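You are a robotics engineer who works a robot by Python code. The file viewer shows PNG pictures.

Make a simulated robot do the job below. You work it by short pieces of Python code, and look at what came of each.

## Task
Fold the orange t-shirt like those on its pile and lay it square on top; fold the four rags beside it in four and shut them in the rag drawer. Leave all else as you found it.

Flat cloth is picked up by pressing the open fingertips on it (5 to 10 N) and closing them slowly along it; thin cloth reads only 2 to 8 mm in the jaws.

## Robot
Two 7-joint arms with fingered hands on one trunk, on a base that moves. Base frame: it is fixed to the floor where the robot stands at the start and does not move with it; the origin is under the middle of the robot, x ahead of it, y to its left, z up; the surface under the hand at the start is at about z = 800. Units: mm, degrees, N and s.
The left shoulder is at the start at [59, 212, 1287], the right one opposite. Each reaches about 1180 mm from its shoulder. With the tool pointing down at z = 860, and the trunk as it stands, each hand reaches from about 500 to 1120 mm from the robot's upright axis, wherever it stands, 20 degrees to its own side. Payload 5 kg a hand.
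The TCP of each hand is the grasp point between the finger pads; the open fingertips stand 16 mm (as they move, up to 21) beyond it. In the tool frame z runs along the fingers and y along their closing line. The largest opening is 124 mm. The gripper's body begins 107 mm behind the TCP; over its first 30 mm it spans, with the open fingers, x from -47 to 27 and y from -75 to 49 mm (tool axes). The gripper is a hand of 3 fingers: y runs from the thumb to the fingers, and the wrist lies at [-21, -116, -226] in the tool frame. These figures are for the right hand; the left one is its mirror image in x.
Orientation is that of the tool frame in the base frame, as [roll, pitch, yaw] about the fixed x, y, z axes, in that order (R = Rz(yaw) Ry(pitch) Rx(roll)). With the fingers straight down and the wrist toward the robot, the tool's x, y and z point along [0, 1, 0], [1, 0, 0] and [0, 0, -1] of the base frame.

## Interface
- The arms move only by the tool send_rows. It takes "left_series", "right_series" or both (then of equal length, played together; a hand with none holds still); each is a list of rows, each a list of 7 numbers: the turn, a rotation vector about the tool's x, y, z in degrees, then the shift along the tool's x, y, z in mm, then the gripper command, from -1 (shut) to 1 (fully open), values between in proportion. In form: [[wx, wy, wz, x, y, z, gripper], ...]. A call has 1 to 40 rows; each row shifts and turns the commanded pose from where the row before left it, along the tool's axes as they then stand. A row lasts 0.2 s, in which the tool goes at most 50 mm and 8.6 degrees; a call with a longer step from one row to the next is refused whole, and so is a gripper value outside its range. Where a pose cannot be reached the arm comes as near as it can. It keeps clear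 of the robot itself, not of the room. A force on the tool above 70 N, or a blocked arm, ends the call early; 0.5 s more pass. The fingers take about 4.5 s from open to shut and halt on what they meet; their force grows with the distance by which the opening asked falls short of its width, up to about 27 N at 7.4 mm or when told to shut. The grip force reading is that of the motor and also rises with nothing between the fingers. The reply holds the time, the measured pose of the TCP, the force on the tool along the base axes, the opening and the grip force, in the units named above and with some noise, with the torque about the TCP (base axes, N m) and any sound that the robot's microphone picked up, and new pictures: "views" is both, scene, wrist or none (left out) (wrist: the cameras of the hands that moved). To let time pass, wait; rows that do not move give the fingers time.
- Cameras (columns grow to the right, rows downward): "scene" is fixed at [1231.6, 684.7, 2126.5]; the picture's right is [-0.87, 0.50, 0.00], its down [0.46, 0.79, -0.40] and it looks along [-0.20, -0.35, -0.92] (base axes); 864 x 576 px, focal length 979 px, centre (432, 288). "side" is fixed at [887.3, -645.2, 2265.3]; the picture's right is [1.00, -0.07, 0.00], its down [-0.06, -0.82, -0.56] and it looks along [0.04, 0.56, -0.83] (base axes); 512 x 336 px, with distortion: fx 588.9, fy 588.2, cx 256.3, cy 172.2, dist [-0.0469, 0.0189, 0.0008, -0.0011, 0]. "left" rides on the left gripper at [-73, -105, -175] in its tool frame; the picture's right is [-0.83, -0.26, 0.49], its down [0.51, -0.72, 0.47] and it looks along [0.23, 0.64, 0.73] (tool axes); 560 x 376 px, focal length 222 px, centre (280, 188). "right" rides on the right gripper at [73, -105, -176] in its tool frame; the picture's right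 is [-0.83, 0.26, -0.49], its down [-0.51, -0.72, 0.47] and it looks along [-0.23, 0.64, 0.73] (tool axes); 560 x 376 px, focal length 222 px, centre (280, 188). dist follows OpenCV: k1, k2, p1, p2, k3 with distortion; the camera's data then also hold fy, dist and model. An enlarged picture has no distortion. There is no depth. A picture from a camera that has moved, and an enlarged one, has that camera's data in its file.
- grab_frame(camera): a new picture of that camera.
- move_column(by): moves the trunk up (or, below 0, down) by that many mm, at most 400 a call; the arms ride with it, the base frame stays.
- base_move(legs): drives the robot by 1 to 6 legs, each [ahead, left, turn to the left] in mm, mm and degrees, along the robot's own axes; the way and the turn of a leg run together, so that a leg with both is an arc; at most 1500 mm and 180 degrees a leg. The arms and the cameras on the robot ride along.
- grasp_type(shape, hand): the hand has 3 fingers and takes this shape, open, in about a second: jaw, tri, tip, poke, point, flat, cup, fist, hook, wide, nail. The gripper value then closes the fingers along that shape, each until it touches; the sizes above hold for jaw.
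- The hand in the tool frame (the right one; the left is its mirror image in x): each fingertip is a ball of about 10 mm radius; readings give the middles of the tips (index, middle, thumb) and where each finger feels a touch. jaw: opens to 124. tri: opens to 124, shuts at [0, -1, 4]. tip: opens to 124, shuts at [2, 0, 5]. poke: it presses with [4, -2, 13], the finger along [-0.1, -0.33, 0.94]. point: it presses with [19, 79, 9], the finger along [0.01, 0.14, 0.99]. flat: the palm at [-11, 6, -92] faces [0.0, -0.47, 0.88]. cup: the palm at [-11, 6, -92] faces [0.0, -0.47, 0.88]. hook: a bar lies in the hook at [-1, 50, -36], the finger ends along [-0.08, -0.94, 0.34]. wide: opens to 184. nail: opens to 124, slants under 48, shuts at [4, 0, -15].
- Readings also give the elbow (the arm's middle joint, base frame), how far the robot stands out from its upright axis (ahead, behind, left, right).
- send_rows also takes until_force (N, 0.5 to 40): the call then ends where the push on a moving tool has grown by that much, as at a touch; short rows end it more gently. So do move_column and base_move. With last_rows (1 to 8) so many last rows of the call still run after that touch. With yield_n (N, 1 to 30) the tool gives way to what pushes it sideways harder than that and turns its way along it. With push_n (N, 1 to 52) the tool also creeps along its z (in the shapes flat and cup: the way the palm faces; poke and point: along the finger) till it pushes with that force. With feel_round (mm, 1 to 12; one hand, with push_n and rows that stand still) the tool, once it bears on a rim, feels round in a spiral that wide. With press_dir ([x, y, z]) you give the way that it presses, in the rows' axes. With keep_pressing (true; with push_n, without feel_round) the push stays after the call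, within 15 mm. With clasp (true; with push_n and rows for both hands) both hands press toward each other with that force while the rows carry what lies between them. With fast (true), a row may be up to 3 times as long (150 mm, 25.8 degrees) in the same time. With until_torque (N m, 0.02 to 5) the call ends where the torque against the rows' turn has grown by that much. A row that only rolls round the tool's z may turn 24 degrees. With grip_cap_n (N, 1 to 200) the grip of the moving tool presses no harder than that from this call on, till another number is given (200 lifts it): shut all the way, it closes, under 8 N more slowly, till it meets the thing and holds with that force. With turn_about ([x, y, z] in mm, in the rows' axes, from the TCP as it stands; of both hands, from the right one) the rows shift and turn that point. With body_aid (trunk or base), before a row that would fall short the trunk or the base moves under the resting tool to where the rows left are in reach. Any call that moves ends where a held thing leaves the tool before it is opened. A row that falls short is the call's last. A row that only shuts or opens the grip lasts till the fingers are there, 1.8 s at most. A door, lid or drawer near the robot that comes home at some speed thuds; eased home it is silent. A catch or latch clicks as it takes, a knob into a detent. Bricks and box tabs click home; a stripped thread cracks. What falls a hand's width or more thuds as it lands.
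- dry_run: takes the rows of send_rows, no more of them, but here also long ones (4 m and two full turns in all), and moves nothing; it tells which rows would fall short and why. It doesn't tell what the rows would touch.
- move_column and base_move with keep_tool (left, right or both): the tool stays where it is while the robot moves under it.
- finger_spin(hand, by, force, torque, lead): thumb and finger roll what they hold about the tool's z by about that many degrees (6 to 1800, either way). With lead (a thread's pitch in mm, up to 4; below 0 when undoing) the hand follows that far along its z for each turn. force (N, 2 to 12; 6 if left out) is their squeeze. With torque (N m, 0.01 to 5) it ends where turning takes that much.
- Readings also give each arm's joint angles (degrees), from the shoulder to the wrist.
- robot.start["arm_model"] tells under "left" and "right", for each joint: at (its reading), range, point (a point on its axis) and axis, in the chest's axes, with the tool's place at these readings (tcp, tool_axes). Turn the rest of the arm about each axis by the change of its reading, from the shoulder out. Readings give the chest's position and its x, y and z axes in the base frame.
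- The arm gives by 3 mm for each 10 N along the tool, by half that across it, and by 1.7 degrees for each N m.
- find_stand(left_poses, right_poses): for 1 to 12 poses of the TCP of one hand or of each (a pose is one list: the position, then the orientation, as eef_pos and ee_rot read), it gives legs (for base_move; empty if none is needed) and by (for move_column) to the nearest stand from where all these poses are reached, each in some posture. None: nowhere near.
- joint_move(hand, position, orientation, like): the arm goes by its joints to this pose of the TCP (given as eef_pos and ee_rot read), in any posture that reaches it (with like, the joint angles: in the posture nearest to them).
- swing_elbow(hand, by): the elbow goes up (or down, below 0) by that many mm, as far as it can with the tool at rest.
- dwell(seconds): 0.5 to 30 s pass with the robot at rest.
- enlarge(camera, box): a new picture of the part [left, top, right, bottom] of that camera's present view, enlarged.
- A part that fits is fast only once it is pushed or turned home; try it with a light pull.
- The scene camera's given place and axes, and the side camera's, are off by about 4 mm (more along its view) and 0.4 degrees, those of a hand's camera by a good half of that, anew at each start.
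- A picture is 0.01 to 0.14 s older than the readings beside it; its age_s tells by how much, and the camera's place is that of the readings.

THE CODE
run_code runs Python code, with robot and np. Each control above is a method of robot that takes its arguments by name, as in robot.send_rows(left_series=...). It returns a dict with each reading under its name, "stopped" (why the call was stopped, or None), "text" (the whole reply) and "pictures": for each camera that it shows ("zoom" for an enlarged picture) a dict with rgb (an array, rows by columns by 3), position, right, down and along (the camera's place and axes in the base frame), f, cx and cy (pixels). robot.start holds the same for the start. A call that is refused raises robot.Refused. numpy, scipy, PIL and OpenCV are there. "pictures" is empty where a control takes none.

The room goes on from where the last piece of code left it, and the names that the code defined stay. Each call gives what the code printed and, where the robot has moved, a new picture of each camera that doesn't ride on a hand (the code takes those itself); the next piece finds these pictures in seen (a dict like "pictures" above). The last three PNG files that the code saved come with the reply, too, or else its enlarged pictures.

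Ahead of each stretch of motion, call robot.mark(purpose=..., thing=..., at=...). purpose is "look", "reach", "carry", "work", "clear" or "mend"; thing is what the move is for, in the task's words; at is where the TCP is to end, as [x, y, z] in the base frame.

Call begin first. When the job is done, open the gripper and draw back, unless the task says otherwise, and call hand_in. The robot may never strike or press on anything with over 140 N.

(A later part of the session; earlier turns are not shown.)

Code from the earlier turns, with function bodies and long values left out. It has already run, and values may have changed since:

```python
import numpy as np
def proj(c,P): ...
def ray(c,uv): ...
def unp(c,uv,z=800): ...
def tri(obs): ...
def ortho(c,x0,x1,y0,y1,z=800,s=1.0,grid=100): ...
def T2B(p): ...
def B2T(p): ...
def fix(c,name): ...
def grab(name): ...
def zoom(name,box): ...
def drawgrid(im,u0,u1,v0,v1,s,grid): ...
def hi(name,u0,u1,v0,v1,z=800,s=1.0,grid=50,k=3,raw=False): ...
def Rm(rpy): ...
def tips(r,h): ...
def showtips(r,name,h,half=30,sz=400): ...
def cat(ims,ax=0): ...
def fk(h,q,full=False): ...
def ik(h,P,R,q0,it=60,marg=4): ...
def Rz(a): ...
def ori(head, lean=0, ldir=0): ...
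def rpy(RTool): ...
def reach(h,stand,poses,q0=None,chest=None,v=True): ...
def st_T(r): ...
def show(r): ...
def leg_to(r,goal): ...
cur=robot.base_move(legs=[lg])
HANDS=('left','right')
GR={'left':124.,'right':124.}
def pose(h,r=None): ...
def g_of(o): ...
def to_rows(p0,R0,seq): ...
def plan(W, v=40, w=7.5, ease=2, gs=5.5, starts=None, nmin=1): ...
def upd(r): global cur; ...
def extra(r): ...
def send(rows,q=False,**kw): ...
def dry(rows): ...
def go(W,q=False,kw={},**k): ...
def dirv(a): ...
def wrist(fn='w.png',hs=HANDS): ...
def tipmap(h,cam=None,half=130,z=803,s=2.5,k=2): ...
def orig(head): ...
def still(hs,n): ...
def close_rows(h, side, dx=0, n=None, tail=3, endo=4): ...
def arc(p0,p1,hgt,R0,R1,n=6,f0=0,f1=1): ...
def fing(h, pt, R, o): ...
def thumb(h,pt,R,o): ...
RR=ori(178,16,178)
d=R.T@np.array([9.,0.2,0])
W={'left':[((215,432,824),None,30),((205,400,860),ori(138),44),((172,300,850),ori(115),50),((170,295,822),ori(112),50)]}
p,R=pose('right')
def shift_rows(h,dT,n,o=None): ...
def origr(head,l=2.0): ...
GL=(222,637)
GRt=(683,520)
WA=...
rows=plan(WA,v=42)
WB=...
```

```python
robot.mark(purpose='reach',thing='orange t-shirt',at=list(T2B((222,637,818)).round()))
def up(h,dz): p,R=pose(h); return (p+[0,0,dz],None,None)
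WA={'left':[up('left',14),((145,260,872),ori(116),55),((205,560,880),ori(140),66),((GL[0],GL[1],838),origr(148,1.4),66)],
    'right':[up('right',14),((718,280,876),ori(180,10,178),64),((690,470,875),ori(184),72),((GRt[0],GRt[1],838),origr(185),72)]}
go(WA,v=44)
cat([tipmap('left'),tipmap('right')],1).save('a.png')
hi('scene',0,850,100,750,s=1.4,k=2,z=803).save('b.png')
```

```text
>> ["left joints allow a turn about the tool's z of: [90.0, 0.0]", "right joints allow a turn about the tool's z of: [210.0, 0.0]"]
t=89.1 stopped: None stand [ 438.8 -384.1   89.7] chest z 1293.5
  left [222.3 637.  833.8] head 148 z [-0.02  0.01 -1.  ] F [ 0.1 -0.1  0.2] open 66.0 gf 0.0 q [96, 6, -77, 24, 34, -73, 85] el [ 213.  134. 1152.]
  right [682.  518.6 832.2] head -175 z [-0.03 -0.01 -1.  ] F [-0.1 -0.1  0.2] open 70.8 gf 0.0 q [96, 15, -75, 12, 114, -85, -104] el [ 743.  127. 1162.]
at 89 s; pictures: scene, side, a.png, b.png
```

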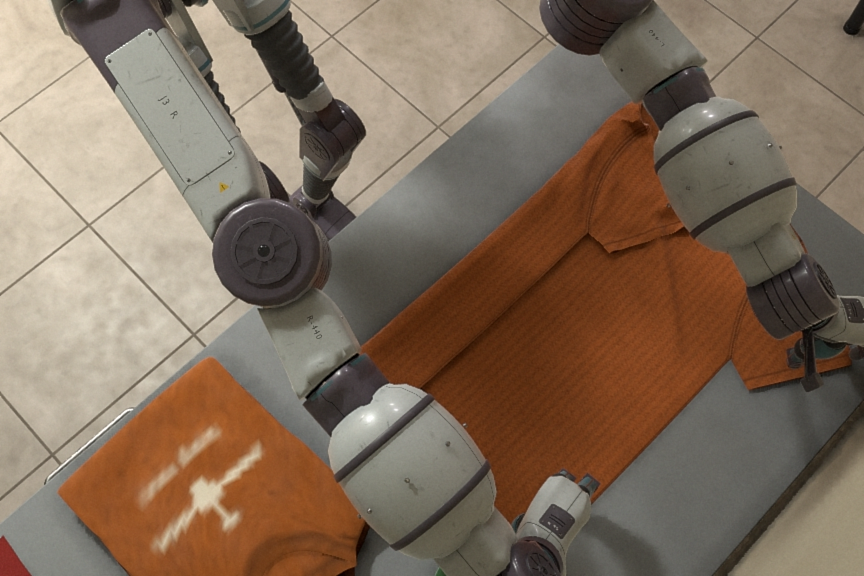

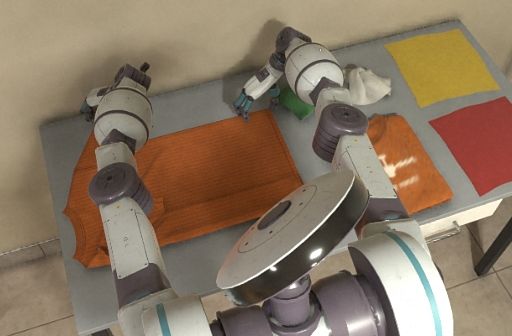

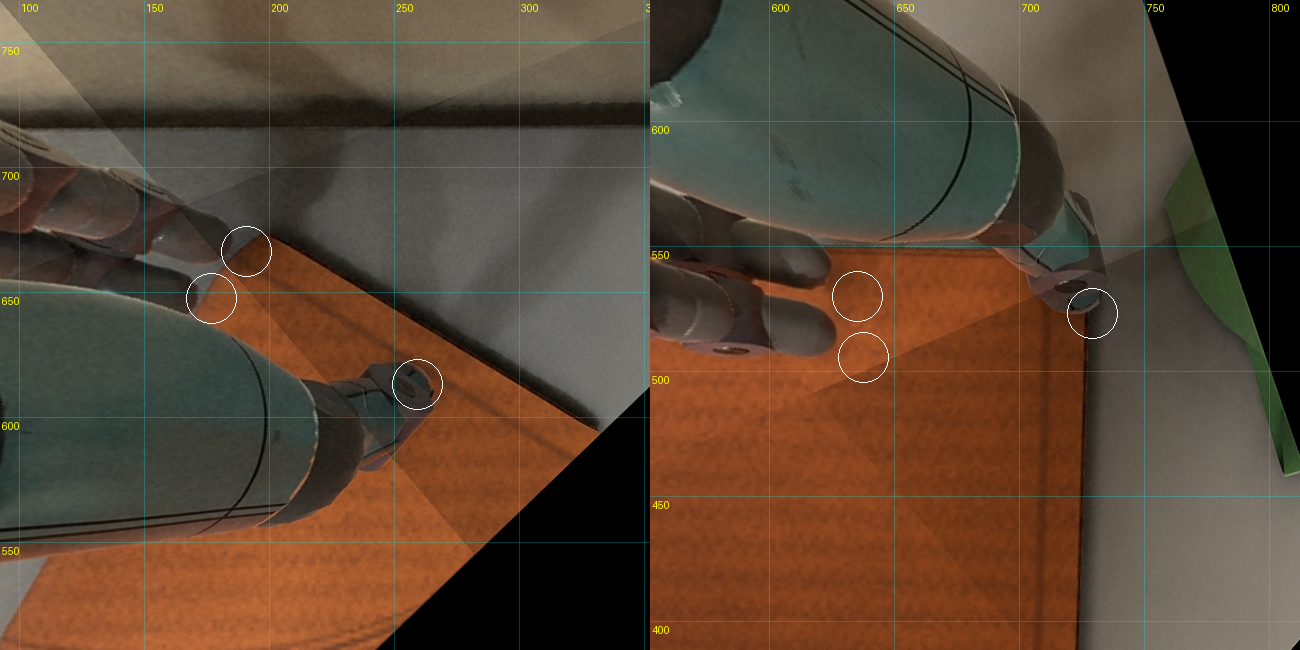

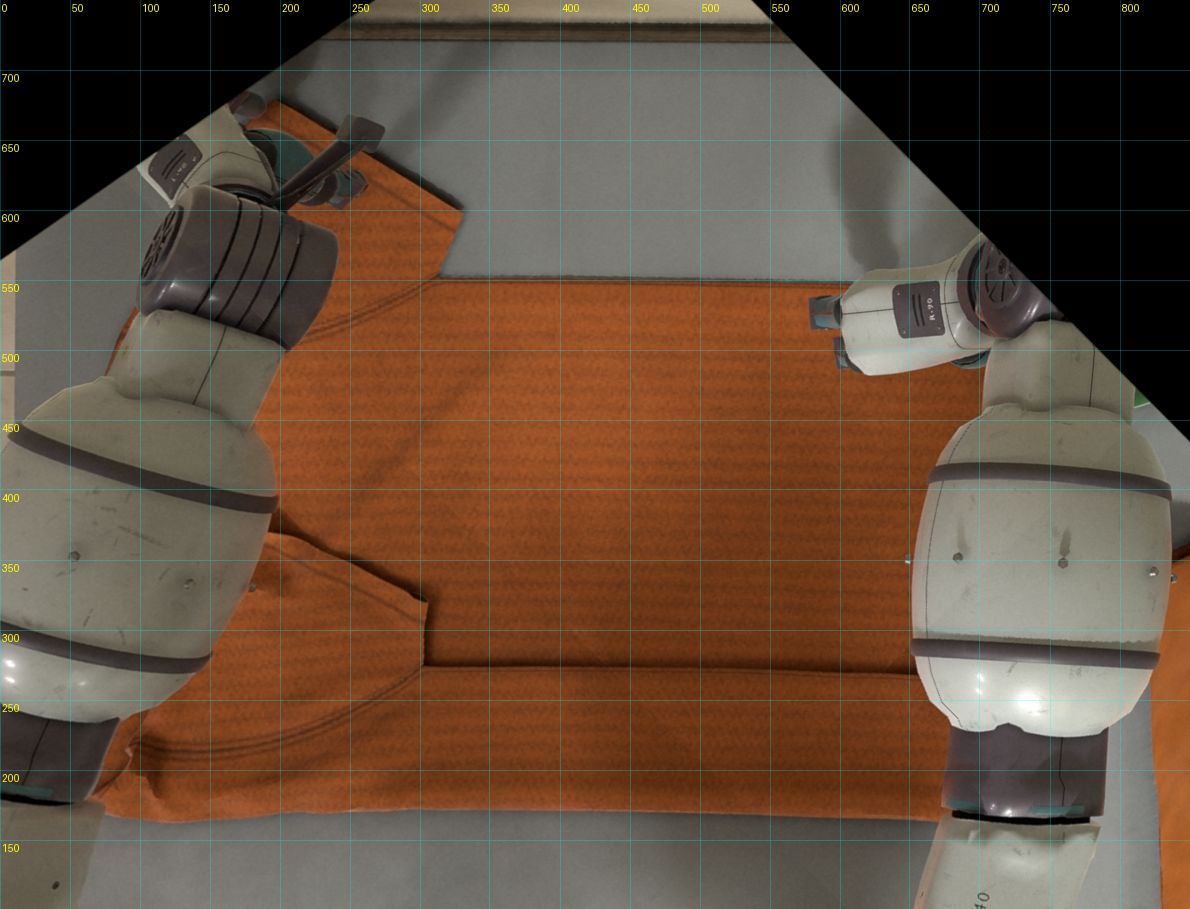

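```python
go({'left':[((226,632,821),None,None)],'right':[((678,519,821),None,None)]},ease=1,q=True)
send(still(HANDS,3),push_n=8)
for h in HANDS: print(h,B2T(tips(cur,h)).round(1),cur[h+'_torque'])
robot.mark(purpose='work',thing='orange t-shirt',at=list(T2B((222,267,838)).round()))
cl=close_rows('left',-0.1,dx=4,n=18,tail=2); cr_=close_rows('right',1,n=18,tail=2)
send({'left':cl[:13],'right':cr_[:13]},push_n=8)
for h in HANDS: print(h,cur[h+'_fingertips'],cur[h+'_torque'])
cat([zoom('left',[200,170,400,320])['rgb'],zoom('right',[160,170,360,320])['rgb']],1).save('a.png')
```

```text
>> ["left joints allow a turn about the tool's z of: [100.0, 0.0]", "right joints allow a turn about the tool's z of: [210.0, 0.0]"]
  >> ['left_mean force: [0.07, 0.57, 3.02]', 'right_mean force: [0.06, 0.4, 2.88]', 'right_touch: [-, -, [4.9, -52.0, 16.1]]', 'right hand out of reach, approached as far as the arm can: row 2 (row 2: the arm is stretched; short by 0.0 mm and 0.0 degrees)', "left joints allow a turn about the tool's z of: [90.0, 0.0]", "right joints allow a turn about the tool's z of: [0.0, 0.0]"]
t=91.4 stopped: None stand [ 438.8 -384.1   89.7] chest z 1293.2
  left [226.2 631.9 816.7] head 148 z [-0.01  0.   -1.  ] F [0.2 0.5 5.4] open 66.0 gf 0.0 q [95, 6, -77, 23, 34, -72, 86] el [ 219.  133. 1144.]
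  right [678.2 516.9 819.5] head -175 z [-0.02 -0.01 -1.  ] F [-0.2  0.8  3.9] open 71.1 gf 0.0 q [97, 13, -80, 9, 120, -85, -106] el [ 729.  129. 1158.]
left [[194.5 661.2 812.1]
 [180.9 642.1 812.3]
 [263.4 608.2 812.4]] [-0.05, -0.23, 0.03]
right [[633.8 504.  815.1]
 [631.3 528.2 815.5]
 [725.7 520.7 815.5]] [0.02, -0.07, 0.03]
  >> ['right hand out of reach, approached as far as the arm can: row 10 (row 10: joint 4 at its end (1 is at the shoulder); short by 1.0 mm and 0.0 degrees)', "left joints allow a turn about the tool's z of: [90.0, 0.0]", "right joints allow a turn about the tool's z of: [0.0, 0.0]"]
t=93.9 stopped: None stand [ 438.8 -384.1   89.6] chest z 1293.1
  left [226.8 629.4 814.2] head 148 z [-0.02  0.01 -1.  ] F [0.5 0.7 3.9] open 19.4 gf 4.6 q [94, 6, -77, 26, 33, -73, 87] el [ 211.  131. 1140.]
  right [658.5 516.  817.1] head -175 z [-0.03 -0.01 -1.  ] F [0.2 0.3 4.1] open 23.5 gf 7.4 q [96, 16, -80, 17, 119, -82, -102] el [ 751.  124. 1152.]
left [[-9.2, 14.5, 3.1], [15.8, 16.1, 2.8], [-1.2, -9.1, 0.7]] [0.03, 0.08, 0.03]
right [[8.6, 14.8, 1.9], [-15.1, 18.8, 2.9], [2.3, -7.3, -0.9]] [0.0, 0.07, -0.01]
at 94 s; pictures: scene, side, a.png
```

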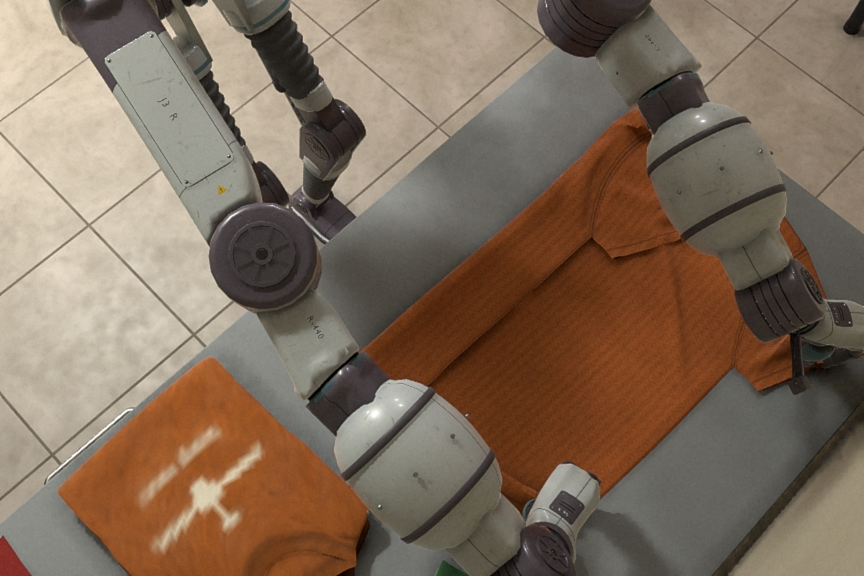

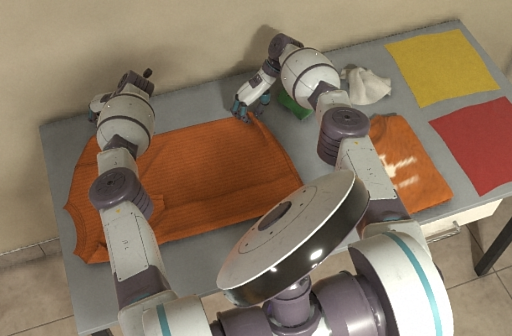

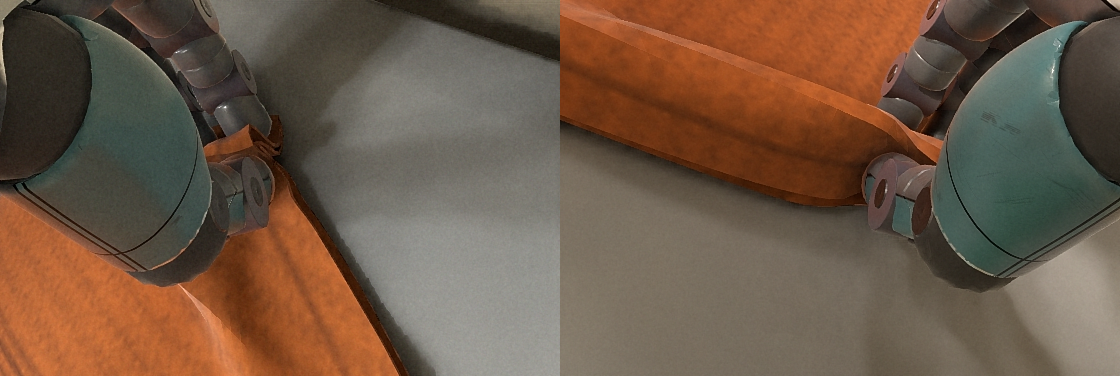

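```python
send({'left':close_rows('left',0,tail=2,n=4),'right':close_rows('right',0.7,tail=2,n=4)},push_n=5)
pL,RL=pose('left');pR,RR=pose('right')
eL,eR=(224,275,838),(658,386,836); ReL,ReR=ori(152,45,-90),ori(185,52,-90)
W={'left':arc(pL,eL,135,RL,ReL,f1=0.85,n=7),'right':arc(pR,eR,48,RR,ReR,f1=0.85,n=7)}
rows=plan(W,v=26); t=dry(rows)
if cur['left_opening']>2 and cur['right_opening']>2: send(rows)
cat([grab('left')['rgb'],grab('right')['rgb']],1).save('b.png')
cat([hi('scene',0,850,130,560,s=1.4,k=2,z=803),hi('side',0,850,130,560,s=1.4,k=3,z=803)]).save('a.png')
```

```text
>> ['left_mean force: [0.07, -0.41, 6.3]', 'right_mean force: [0.54, 0.92, 5.0]', "left joints allow a turn about the tool's z of: [100.0, 0.0]", "right joints allow a turn about the tool's z of: [60.0, 0.0]"]
t=97.1 stopped: None stand [ 438.8 -384.1   89.7] chest z 1293.1
  left [226.7 629.1 815.7] head 148 z [-0.02  0.01 -1.  ] F [-0.5 -1.   6.5] open 3.3 gf 26.6 q [94, 7, -77, 26, 33, -73, 87] el [ 210.  131. 1140.]
  right [653.  514.9 818.1] head -175 z [-0.03 -0.01 -1.  ] F [0.5 0.8 4.6] open 9.9 gf 26.7 q [96, 16, -80, 19, 119, -81, -100] el [ 756.  122. 1151.]
dry(18): every row is in reach
left fingertips at the last pose, as now bent (base frame): [[596.0, 249.0, 899.0], [594.0, 228.0, 885.0], [613.0, 238.0, 890.0]]
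right fingertips at the last pose, as now bent (base frame): [[988.0, 432.0, 843.0], [983.0, 448.0, 861.0], [1007.0, 442.0, 852.0]]
  >> ["left joints allow a turn about the tool's z of: [150.0, -30.0]", "right joints allow a turn about the tool's z of: [290.0, -200.0]"]
t=101.3 stopped: None stand [ 438.8 -384.1   89.7] chest z 1293.4
  left [223.9 306.2 893.8] head 157 z [-0.    0.62 -0.79] F [1.3 0.6 0.9] open 2.6 gf 26.9 q [77, 47, -84, 121, -2, -106, 142] el [ -98.  -40. 1083.]
  right [657.2 397.6 852.5] head -176 z [-0.    0.7  -0.72] F [ 0.   0.  -0.2] open 9.9 gf 27.4 q [85, 57, -84, 99, 84, -24, -76] el [1037.  -71. 1155.]
at 102 s; pictures: scene, side, b.png, a.png
```

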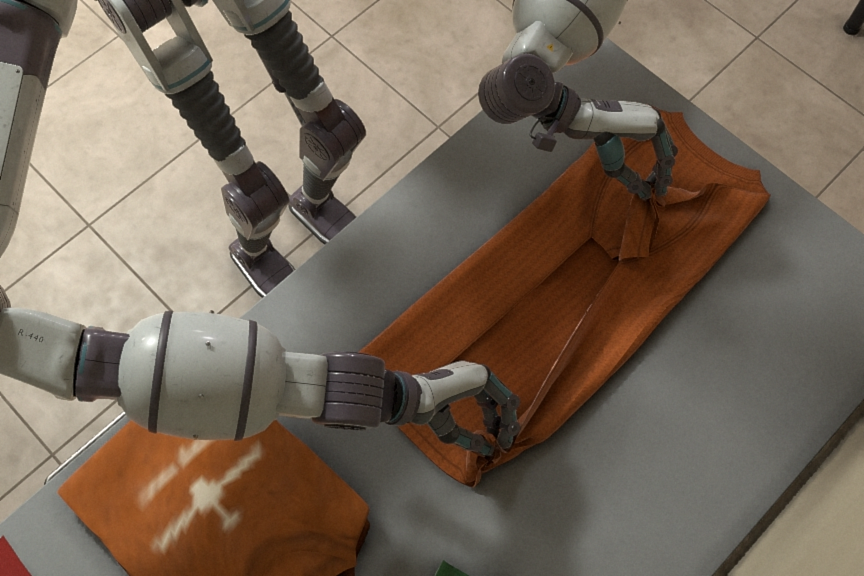

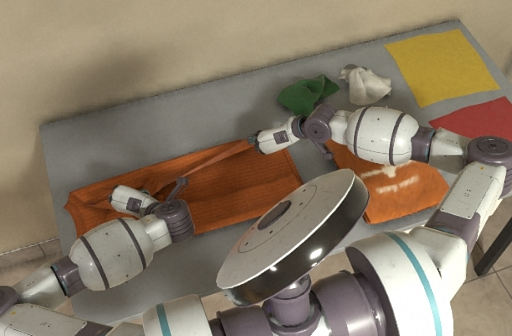

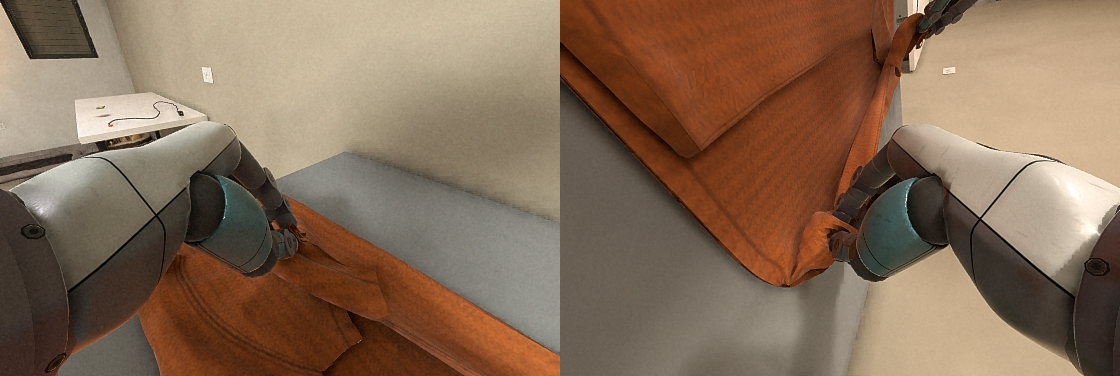

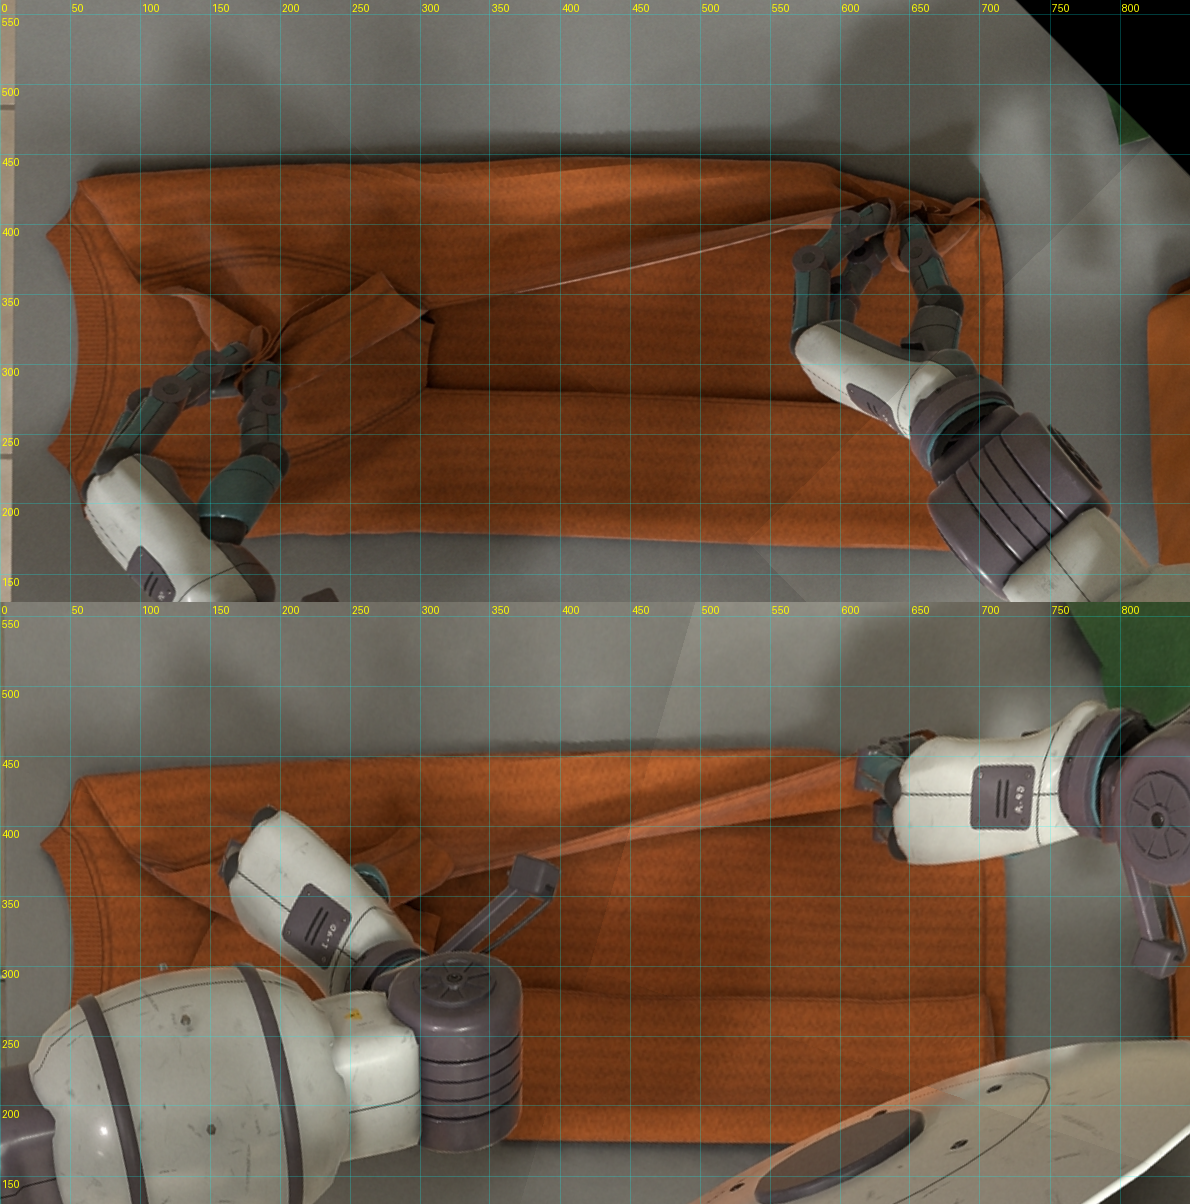

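```python
go({'left':[((222,294,860),ori(152,42,-90),None),((220,290,838),ori(152,45,-90),None)],'right':[((660,396,842),ori(185,48,-90),None),((662,394,832),ori(185,52,-90),None)]},v=18,q=True)
go({'left':[((221,288,842),None,24),((222,268,868),ori(150,35,-90),46)],'right':[((670,394,833),None,34),((672,375,862),ori(183,38,-90),56)]},v=20,ease=1)
cat([zoom('left',[220,170,480,370])['rgb'],zoom('right',[140,150,400,350])['rgb']],1).save('b.png')
cat([hi('scene',0,850,130,560,s=1.4,k=2,z=803),hi('side',0,850,130,560,s=1.4,k=3,z=803)]).save('a.png')
```

```text
>> ["left joints allow a turn about the tool's z of: [160.0, -50.0]", "right joints allow a turn about the tool's z of: [120.0, -210.0]"]
  >> ["left joints allow a turn about the tool's z of: [150.0, -30.0]", "right joints allow a turn about the tool's z of: [270.0, -200.0]"]
t=107.5 stopped: None stand [ 438.8 -384.1   89.6] chest z 1292.9
  left [221.7 268.8 867.3] head 155 z [-0.    0.58 -0.81] F [1.  0.3 1.2] open 42.9 gf 0.0 q [75, 49, -86, 124, -2, -107, 142] el [-106.  -53. 1076.]
  right [671.4 374.4 861.9] head -178 z [ 0.    0.62 -0.79] F [0.1 0.2 0.2] open 54.1 gf 0.0 q [87, 60, -85, 101, 90, -28, -74] el [1049.  -82. 1171.]
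at 108 s; pictures: scene, side, b.png, a.png
```

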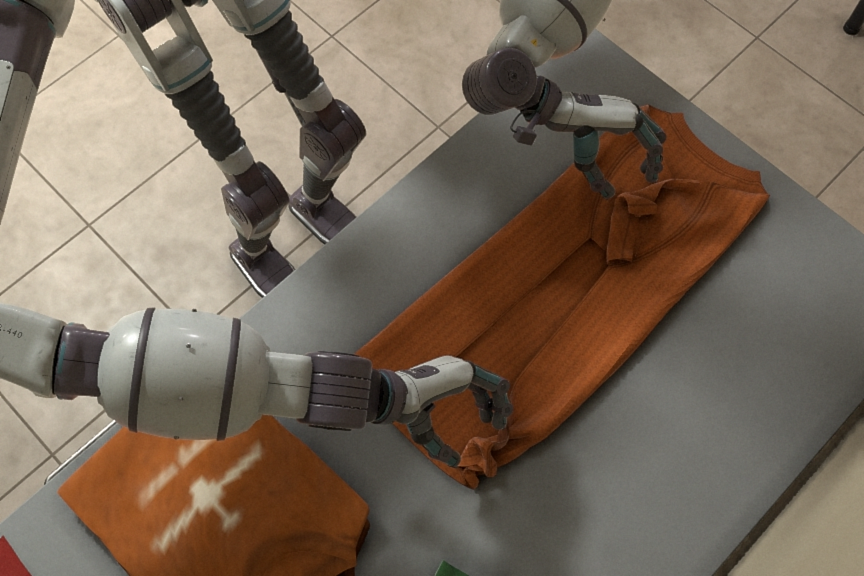

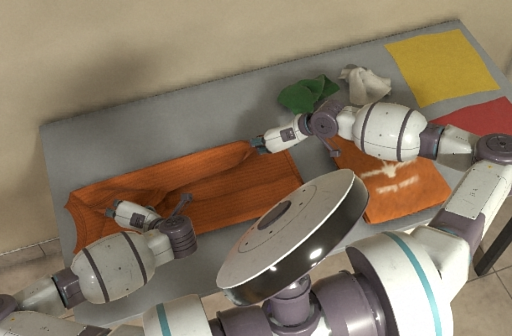

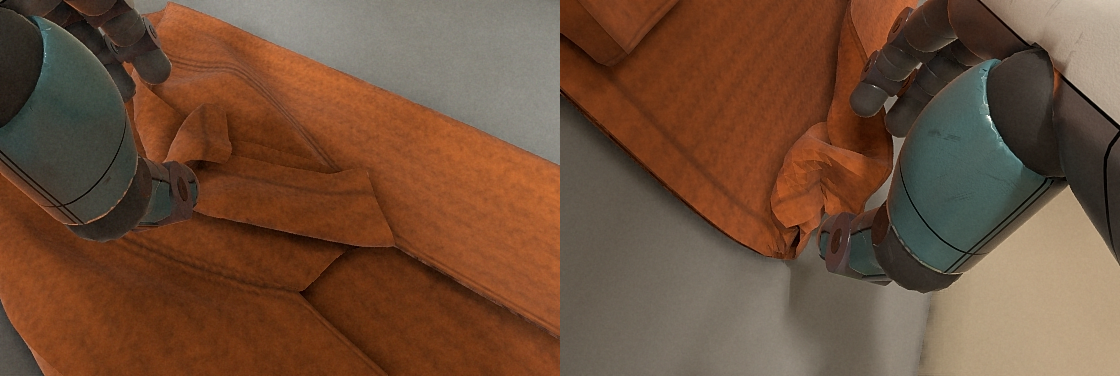

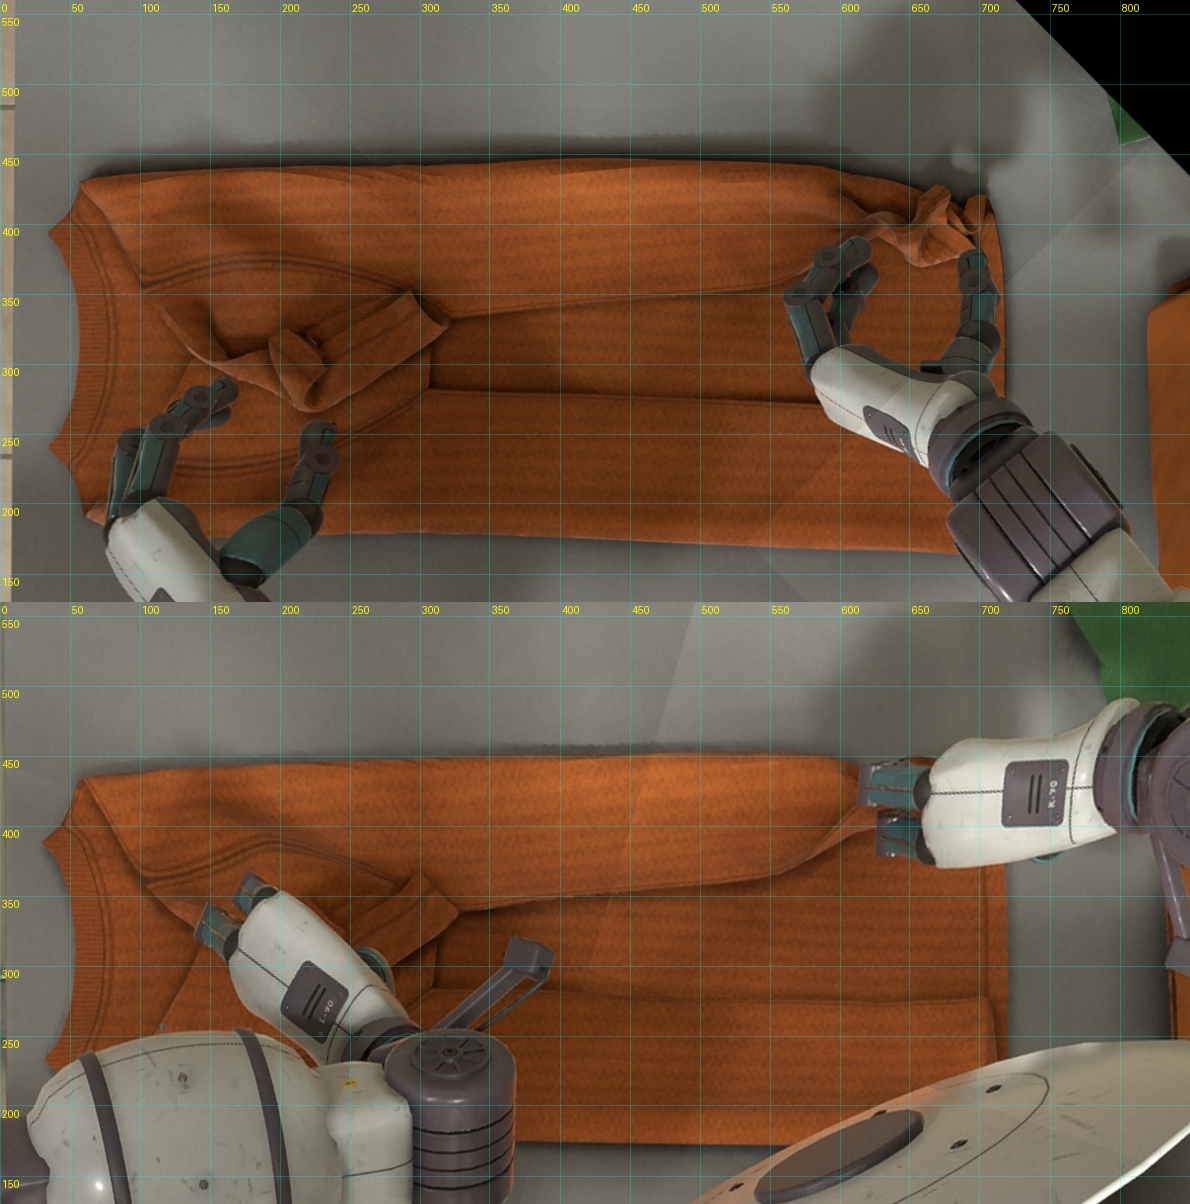

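```python
show(cur)
cat([cat([hi('right',560,760,320,470,z=820,s=3.5,k=4),hi('side',560,760,320,470,z=820,s=3.5,k=6)],1),
     cat([hi('scene',560,760,320,470,z=820,s=3.5,k=6),hi('left',560,760,320,470,z=820,s=3.5,k=6)],1)]).save('a.png')
cat([hi('left',120,340,230,400,z=825,s=3,k=4),hi('scene',120,340,230,400,z=825,s=3,k=6)],1).save('b.png')
cat([zoom('right',[220,220,330,350])['rgb'],zoom('scene',[440,410,540,500])['rgb']],1).save('c.png')
```

```text
t=107.5 stopped: None stand [ 438.8 -384.1   89.6] chest z 1292.9
  left [221.7 268.8 867.3] head 155 z [-0.    0.58 -0.81] F [1.  0.3 1.2] open 42.9 gf 0.0 q [75, 49, -86, 124, -2, -107, 142] el [-106.  -53. 1076.]
  right [671.4 374.4 861.9] head -178 z [ 0.    0.62 -0.79] F [0.1 0.2 0.2] open 54.1 gf 0.0 q [87, 60, -85, 101, 90, -28, -74] el [1049.  -82. 1171.]
at 108 s; pictures: a.png, b.png, c.png
```

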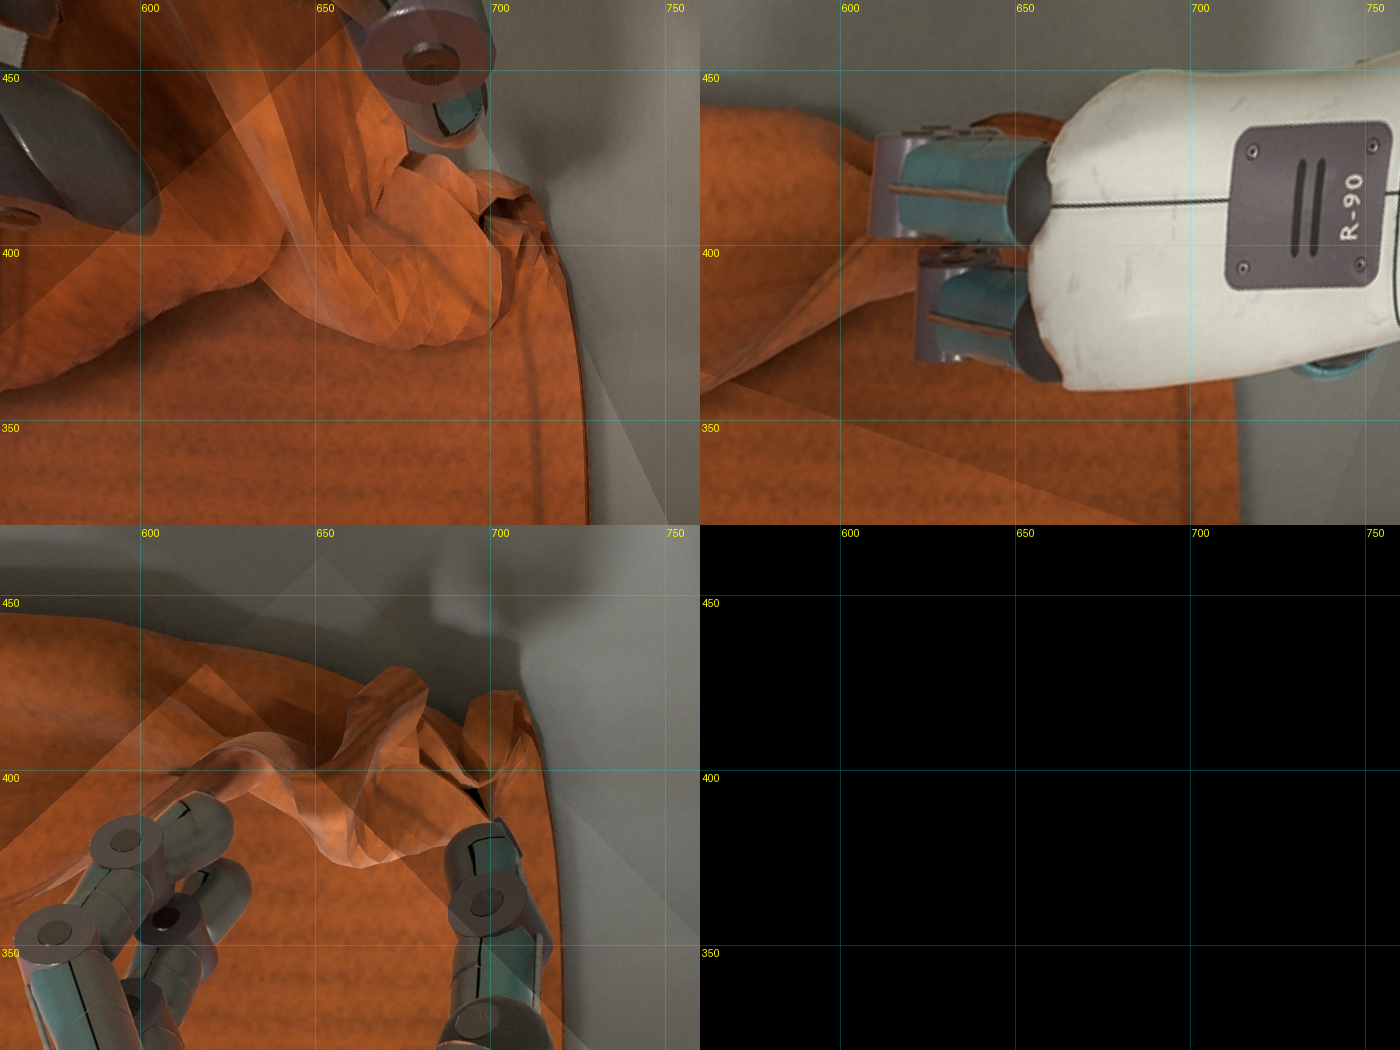

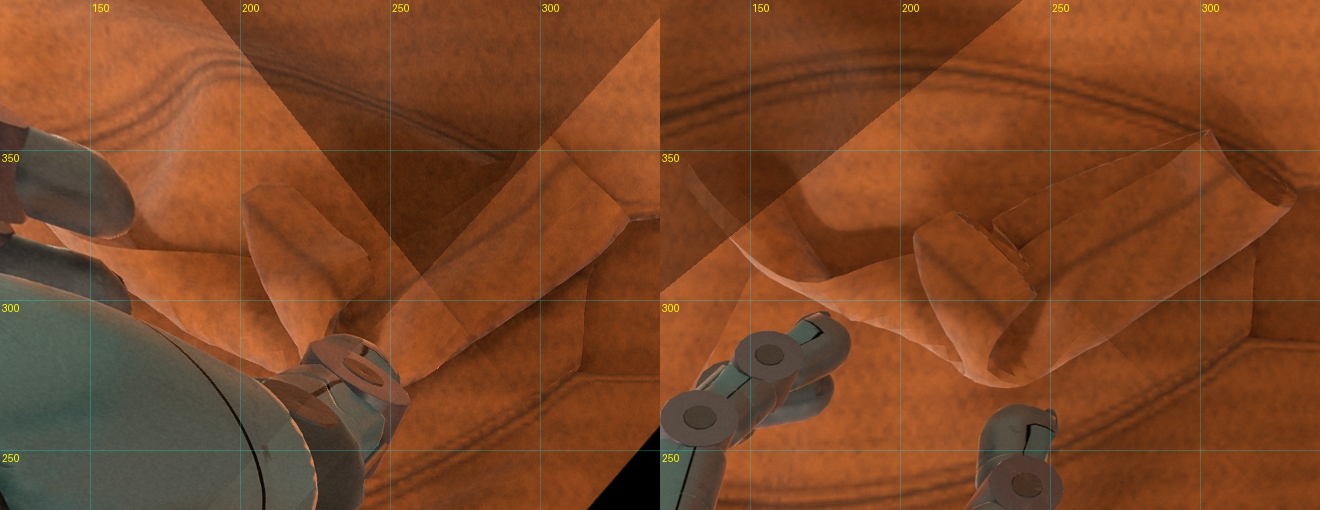

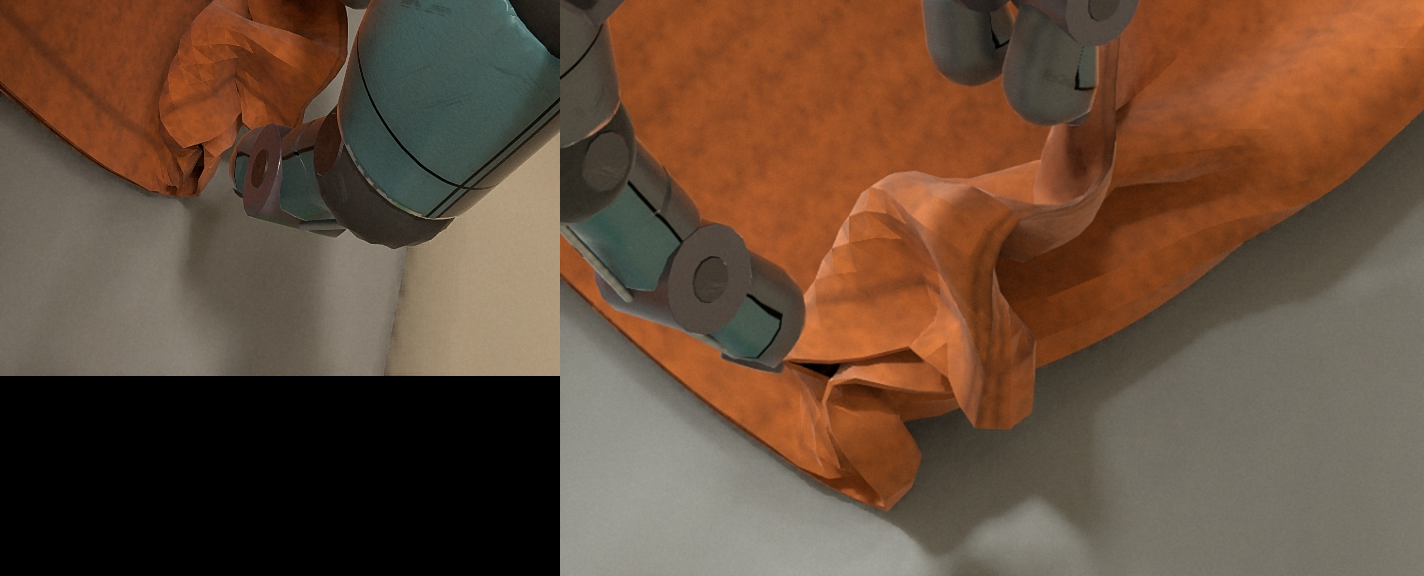

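```python
robot.mark(purpose='work',thing='orange t-shirt',at=list(T2B((222,318,838)).round()))
W={'left':[((222,295,880),ori(160,20,-90),44),((222,318,872),ori(165,8,-90),44)],
   'right':[((674,385,885),ori(182,20,-90),46),((676,420,882),ori(180,3,-90),40)]}
rows=plan(W,v=25); dry(rows); send(rows)
cat([cat([tipmap('right',z=835,half=80,s=4,k=4),tipmap('right','scene',z=835,half=80,s=4,k=6)],1),
     cat([tipmap('left',z=835,half=80,s=4,k=4),tipmap('left','scene',z=835,half=80,s=4,k=6)],1)]).save('a.png')
for h in HANDS: print(B2T(grab(h)['position']))
cat([zoom('left',[220,170,420,350])['rgb'],zoom('right',[140,170,340,350])['rgb']],1).save('b.png')
```

```text
dry(7): every row is in reach
left fingertips at the last pose, as now bent (base frame): [[568.0, 257.0, 869.0], [567.0, 233.0, 866.0], [633.0, 249.0, 867.0]]
right fingertips at the last pose, as now bent (base frame): [[977.0, 448.0, 876.0], [970.0, 472.0, 877.0], [1048.0, 477.0, 879.0]]
  >> ["left joints allow a turn about the tool's z of: [300.0, -30.0]", "right joints allow a turn about the tool's z of: [220.0, -110.0]"]
t=109.4 stopped: None stand [ 438.8 -384.2   89.6] chest z 1292.9
  left [222.5 317.4 871.9] head 165 z [ 0.01  0.14 -0.99] F [-0.1  0.2  0.4] open 43.1 gf 0.1 q [81, 40, -74, 107, 33, -115, 133] el [ -52.    9. 1089.]
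  right [676.1 420.1 881.6] head -180 z [-0.    0.05 -1.  ] F [ 0.5 -0.  -0.1] open 41.6 gf 0.1 q [96, 44, -83, 71, 115, -65, -75] el [ 958.   27. 1179.]
[ 342.96479866  335.80254151 1052.3       ]
[ 781.34794723  339.76550054 1054.4       ]
at 109 s; pictures: scene, side, a.png, b.png
```

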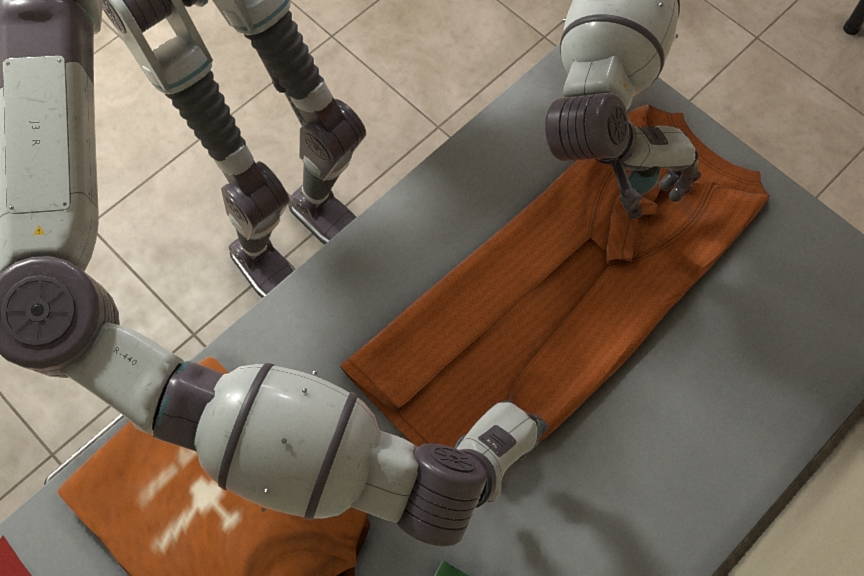

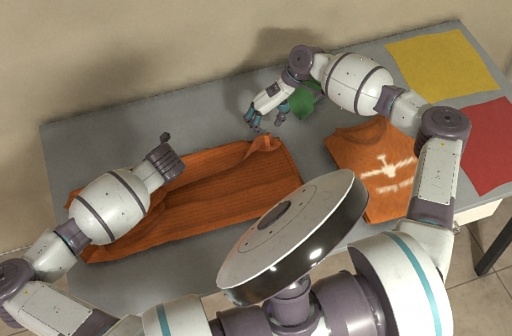

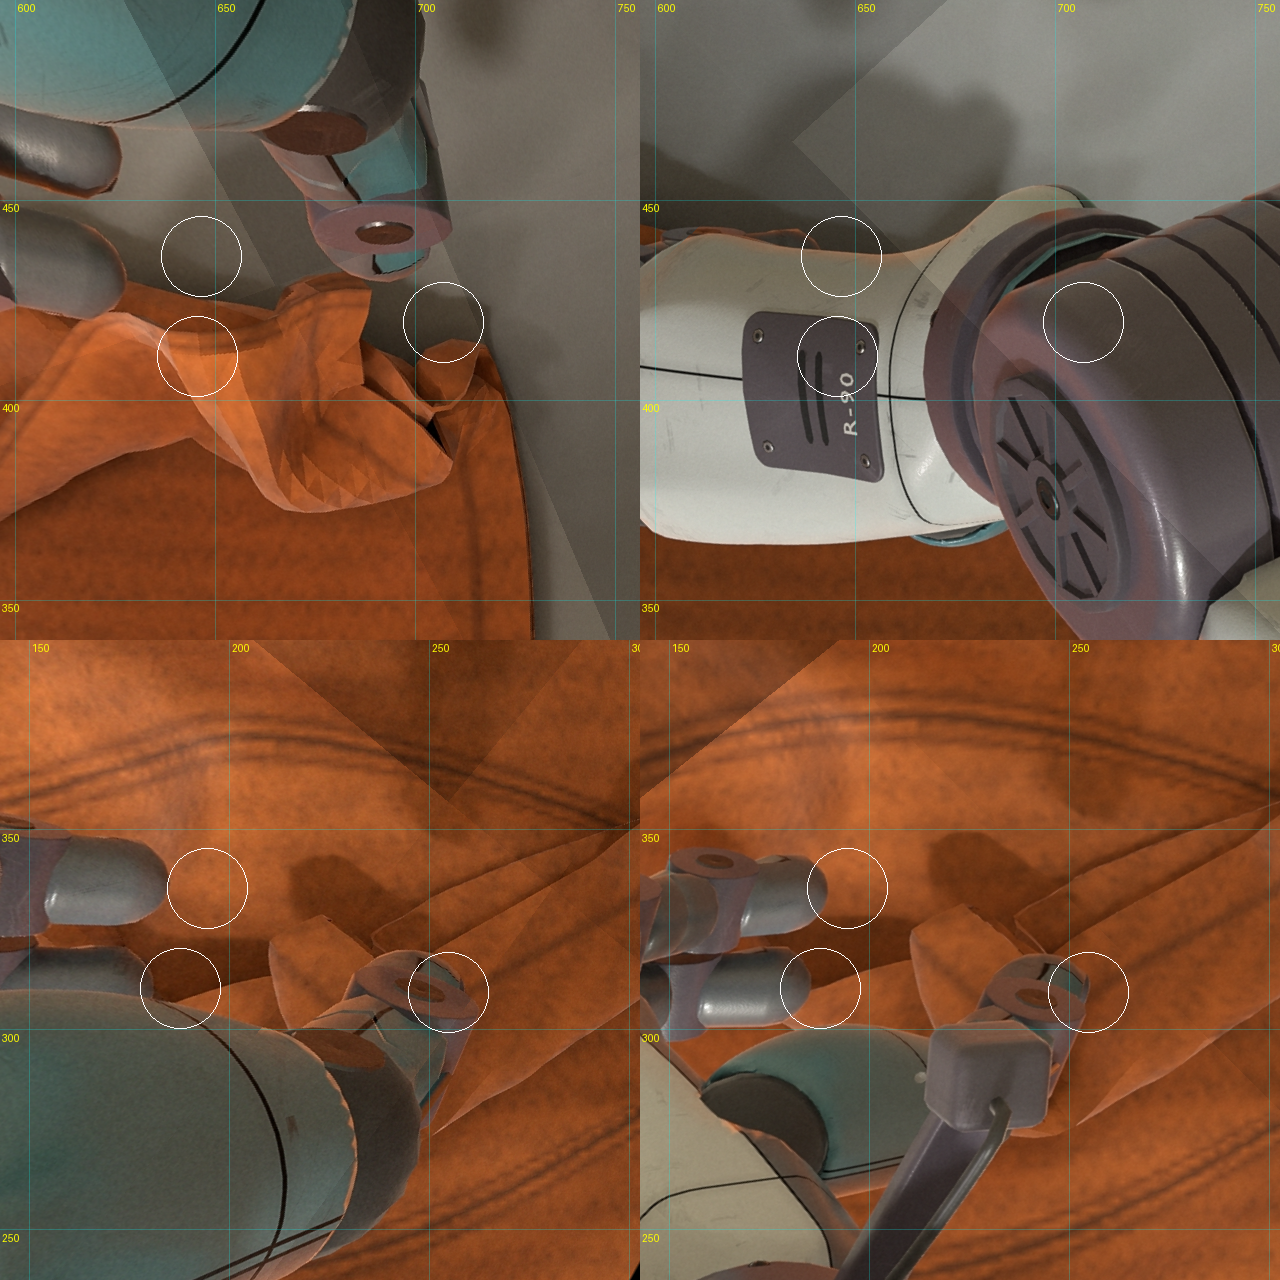

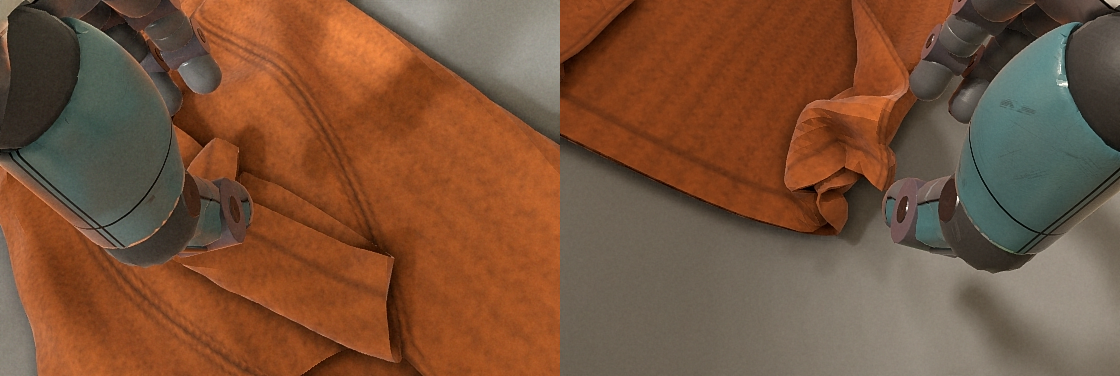

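```python
go({'left':[((225,314,839),ori(166,6,-90),42)],'right':[((680,423,840),ori(180,0,-90),38)]},v=20,q=True)
send({h:close_rows(h,0,n=8,tail=2) for h in HANDS})
cat([zoom('left',[220,170,420,350])['rgb'],zoom('right',[140,170,340,350])['rgb']],1).save('b.png')
if cur['left_opening']>1.5 and cur['right_opening']>1.5:
    W={'left':[((224,305,862),ori(164,14,-90),None),((219,270,866),ori(160,28,-90),None),((213,238,836),ori(158,40,-90),None)],
       'right':[((684,418,866),ori(180,10,-90),None),((698,380,870),ori(180,30,-90),None),((708,350,834),ori(180,50,-90),None)]}
    rows=plan(W,v=16); dry(rows); send(rows)
cat([hi('scene',0,850,130,500,s=1.4,k=2,z=803),hi('side',0,850,130,500,s=1.4,k=3,z=803)]).save('a.png')
cat([zoom('left',[220,170,480,370])['rgb'],zoom('right',[140,150,400,350])['rgb']],1).save('c.png')
```

```text
>> ["left joints allow a turn about the tool's z of: [130.0, -30.0]", "right joints allow a turn about the tool's z of: [230.0, -100.0]"]
  >> ['left_mean force: [0.29, 0.16, 0.27]', 'right_mean force: [0.08, 0.12, 0.13]', "left joints allow a turn about the tool's z of: [130.0, -30.0]", "right joints allow a turn about the tool's z of: [230.0, -100.0]"]
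t=115.0 stopped: None stand [ 438.8 -384.1   89.6] chest z 1293.5
  left [224.7 314.4 839. ] head 166 z [-0.01  0.1  -0.99] F [0.5 0.3 0.4] open 5.9 gf 26.6 q [79, 39, -74, 104, 32, -115, 133] el [ -42.    8. 1074.]
  right [680.  423.7 840.5] head 180 z [ 0.    0.01 -1.  ] F [0.2 0.1 0.3] open 4.8 gf 27.1 q [94, 41, -84, 65, 116, -66, -78] el [ 941.   36. 1162.]
dry(10): every row is in reach
left fingertips at the last pose, as now bent (base frame): [[606.0, 178.0, 841.0], [599.0, 158.0, 827.0], [616.0, 169.0, 836.0]]
right fingertips at the last pose, as now bent (base frame): [[1051.0, 402.0, 825.0], [1051.0, 416.0, 844.0], [1061.0, 407.0, 835.0]]
  >> ["left joints allow a turn about the tool's z of: [140.0, -30.0]", "right joints allow a turn about the tool's z of: [30.0, -130.0]", 'stopped in row 4 (right hand): the held thing left the tool; the commanded pose is now the measured one']
t=116.4 stopped: stopped in row 4 (right hand): the held thing left the tool; the commanded pose is now the measured one stand [ 438.7 -384.    89.7] chest z 1292.8
  left [222.5 297.9 862.9] head 163 z [ 0.01  0.3  -0.95] F [0.6 0.3 0.6] open 5.5 gf 27.3 q [78, 44, -77, 115, 23, -112, 139] el [ -75.  -15. 1081.]
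  right [687.1 411.3 866.2] head 180 z [ 0.    0.26 -0.97] F [ 0.1  0.2 -0.1] open 0.0 gf 24.7 q [93, 51, -84, 82, 110, -51, -77] el [1001.  -14. 1177.]
at 116 s; pictures: scene, side, b.png, a.png, c.png
```

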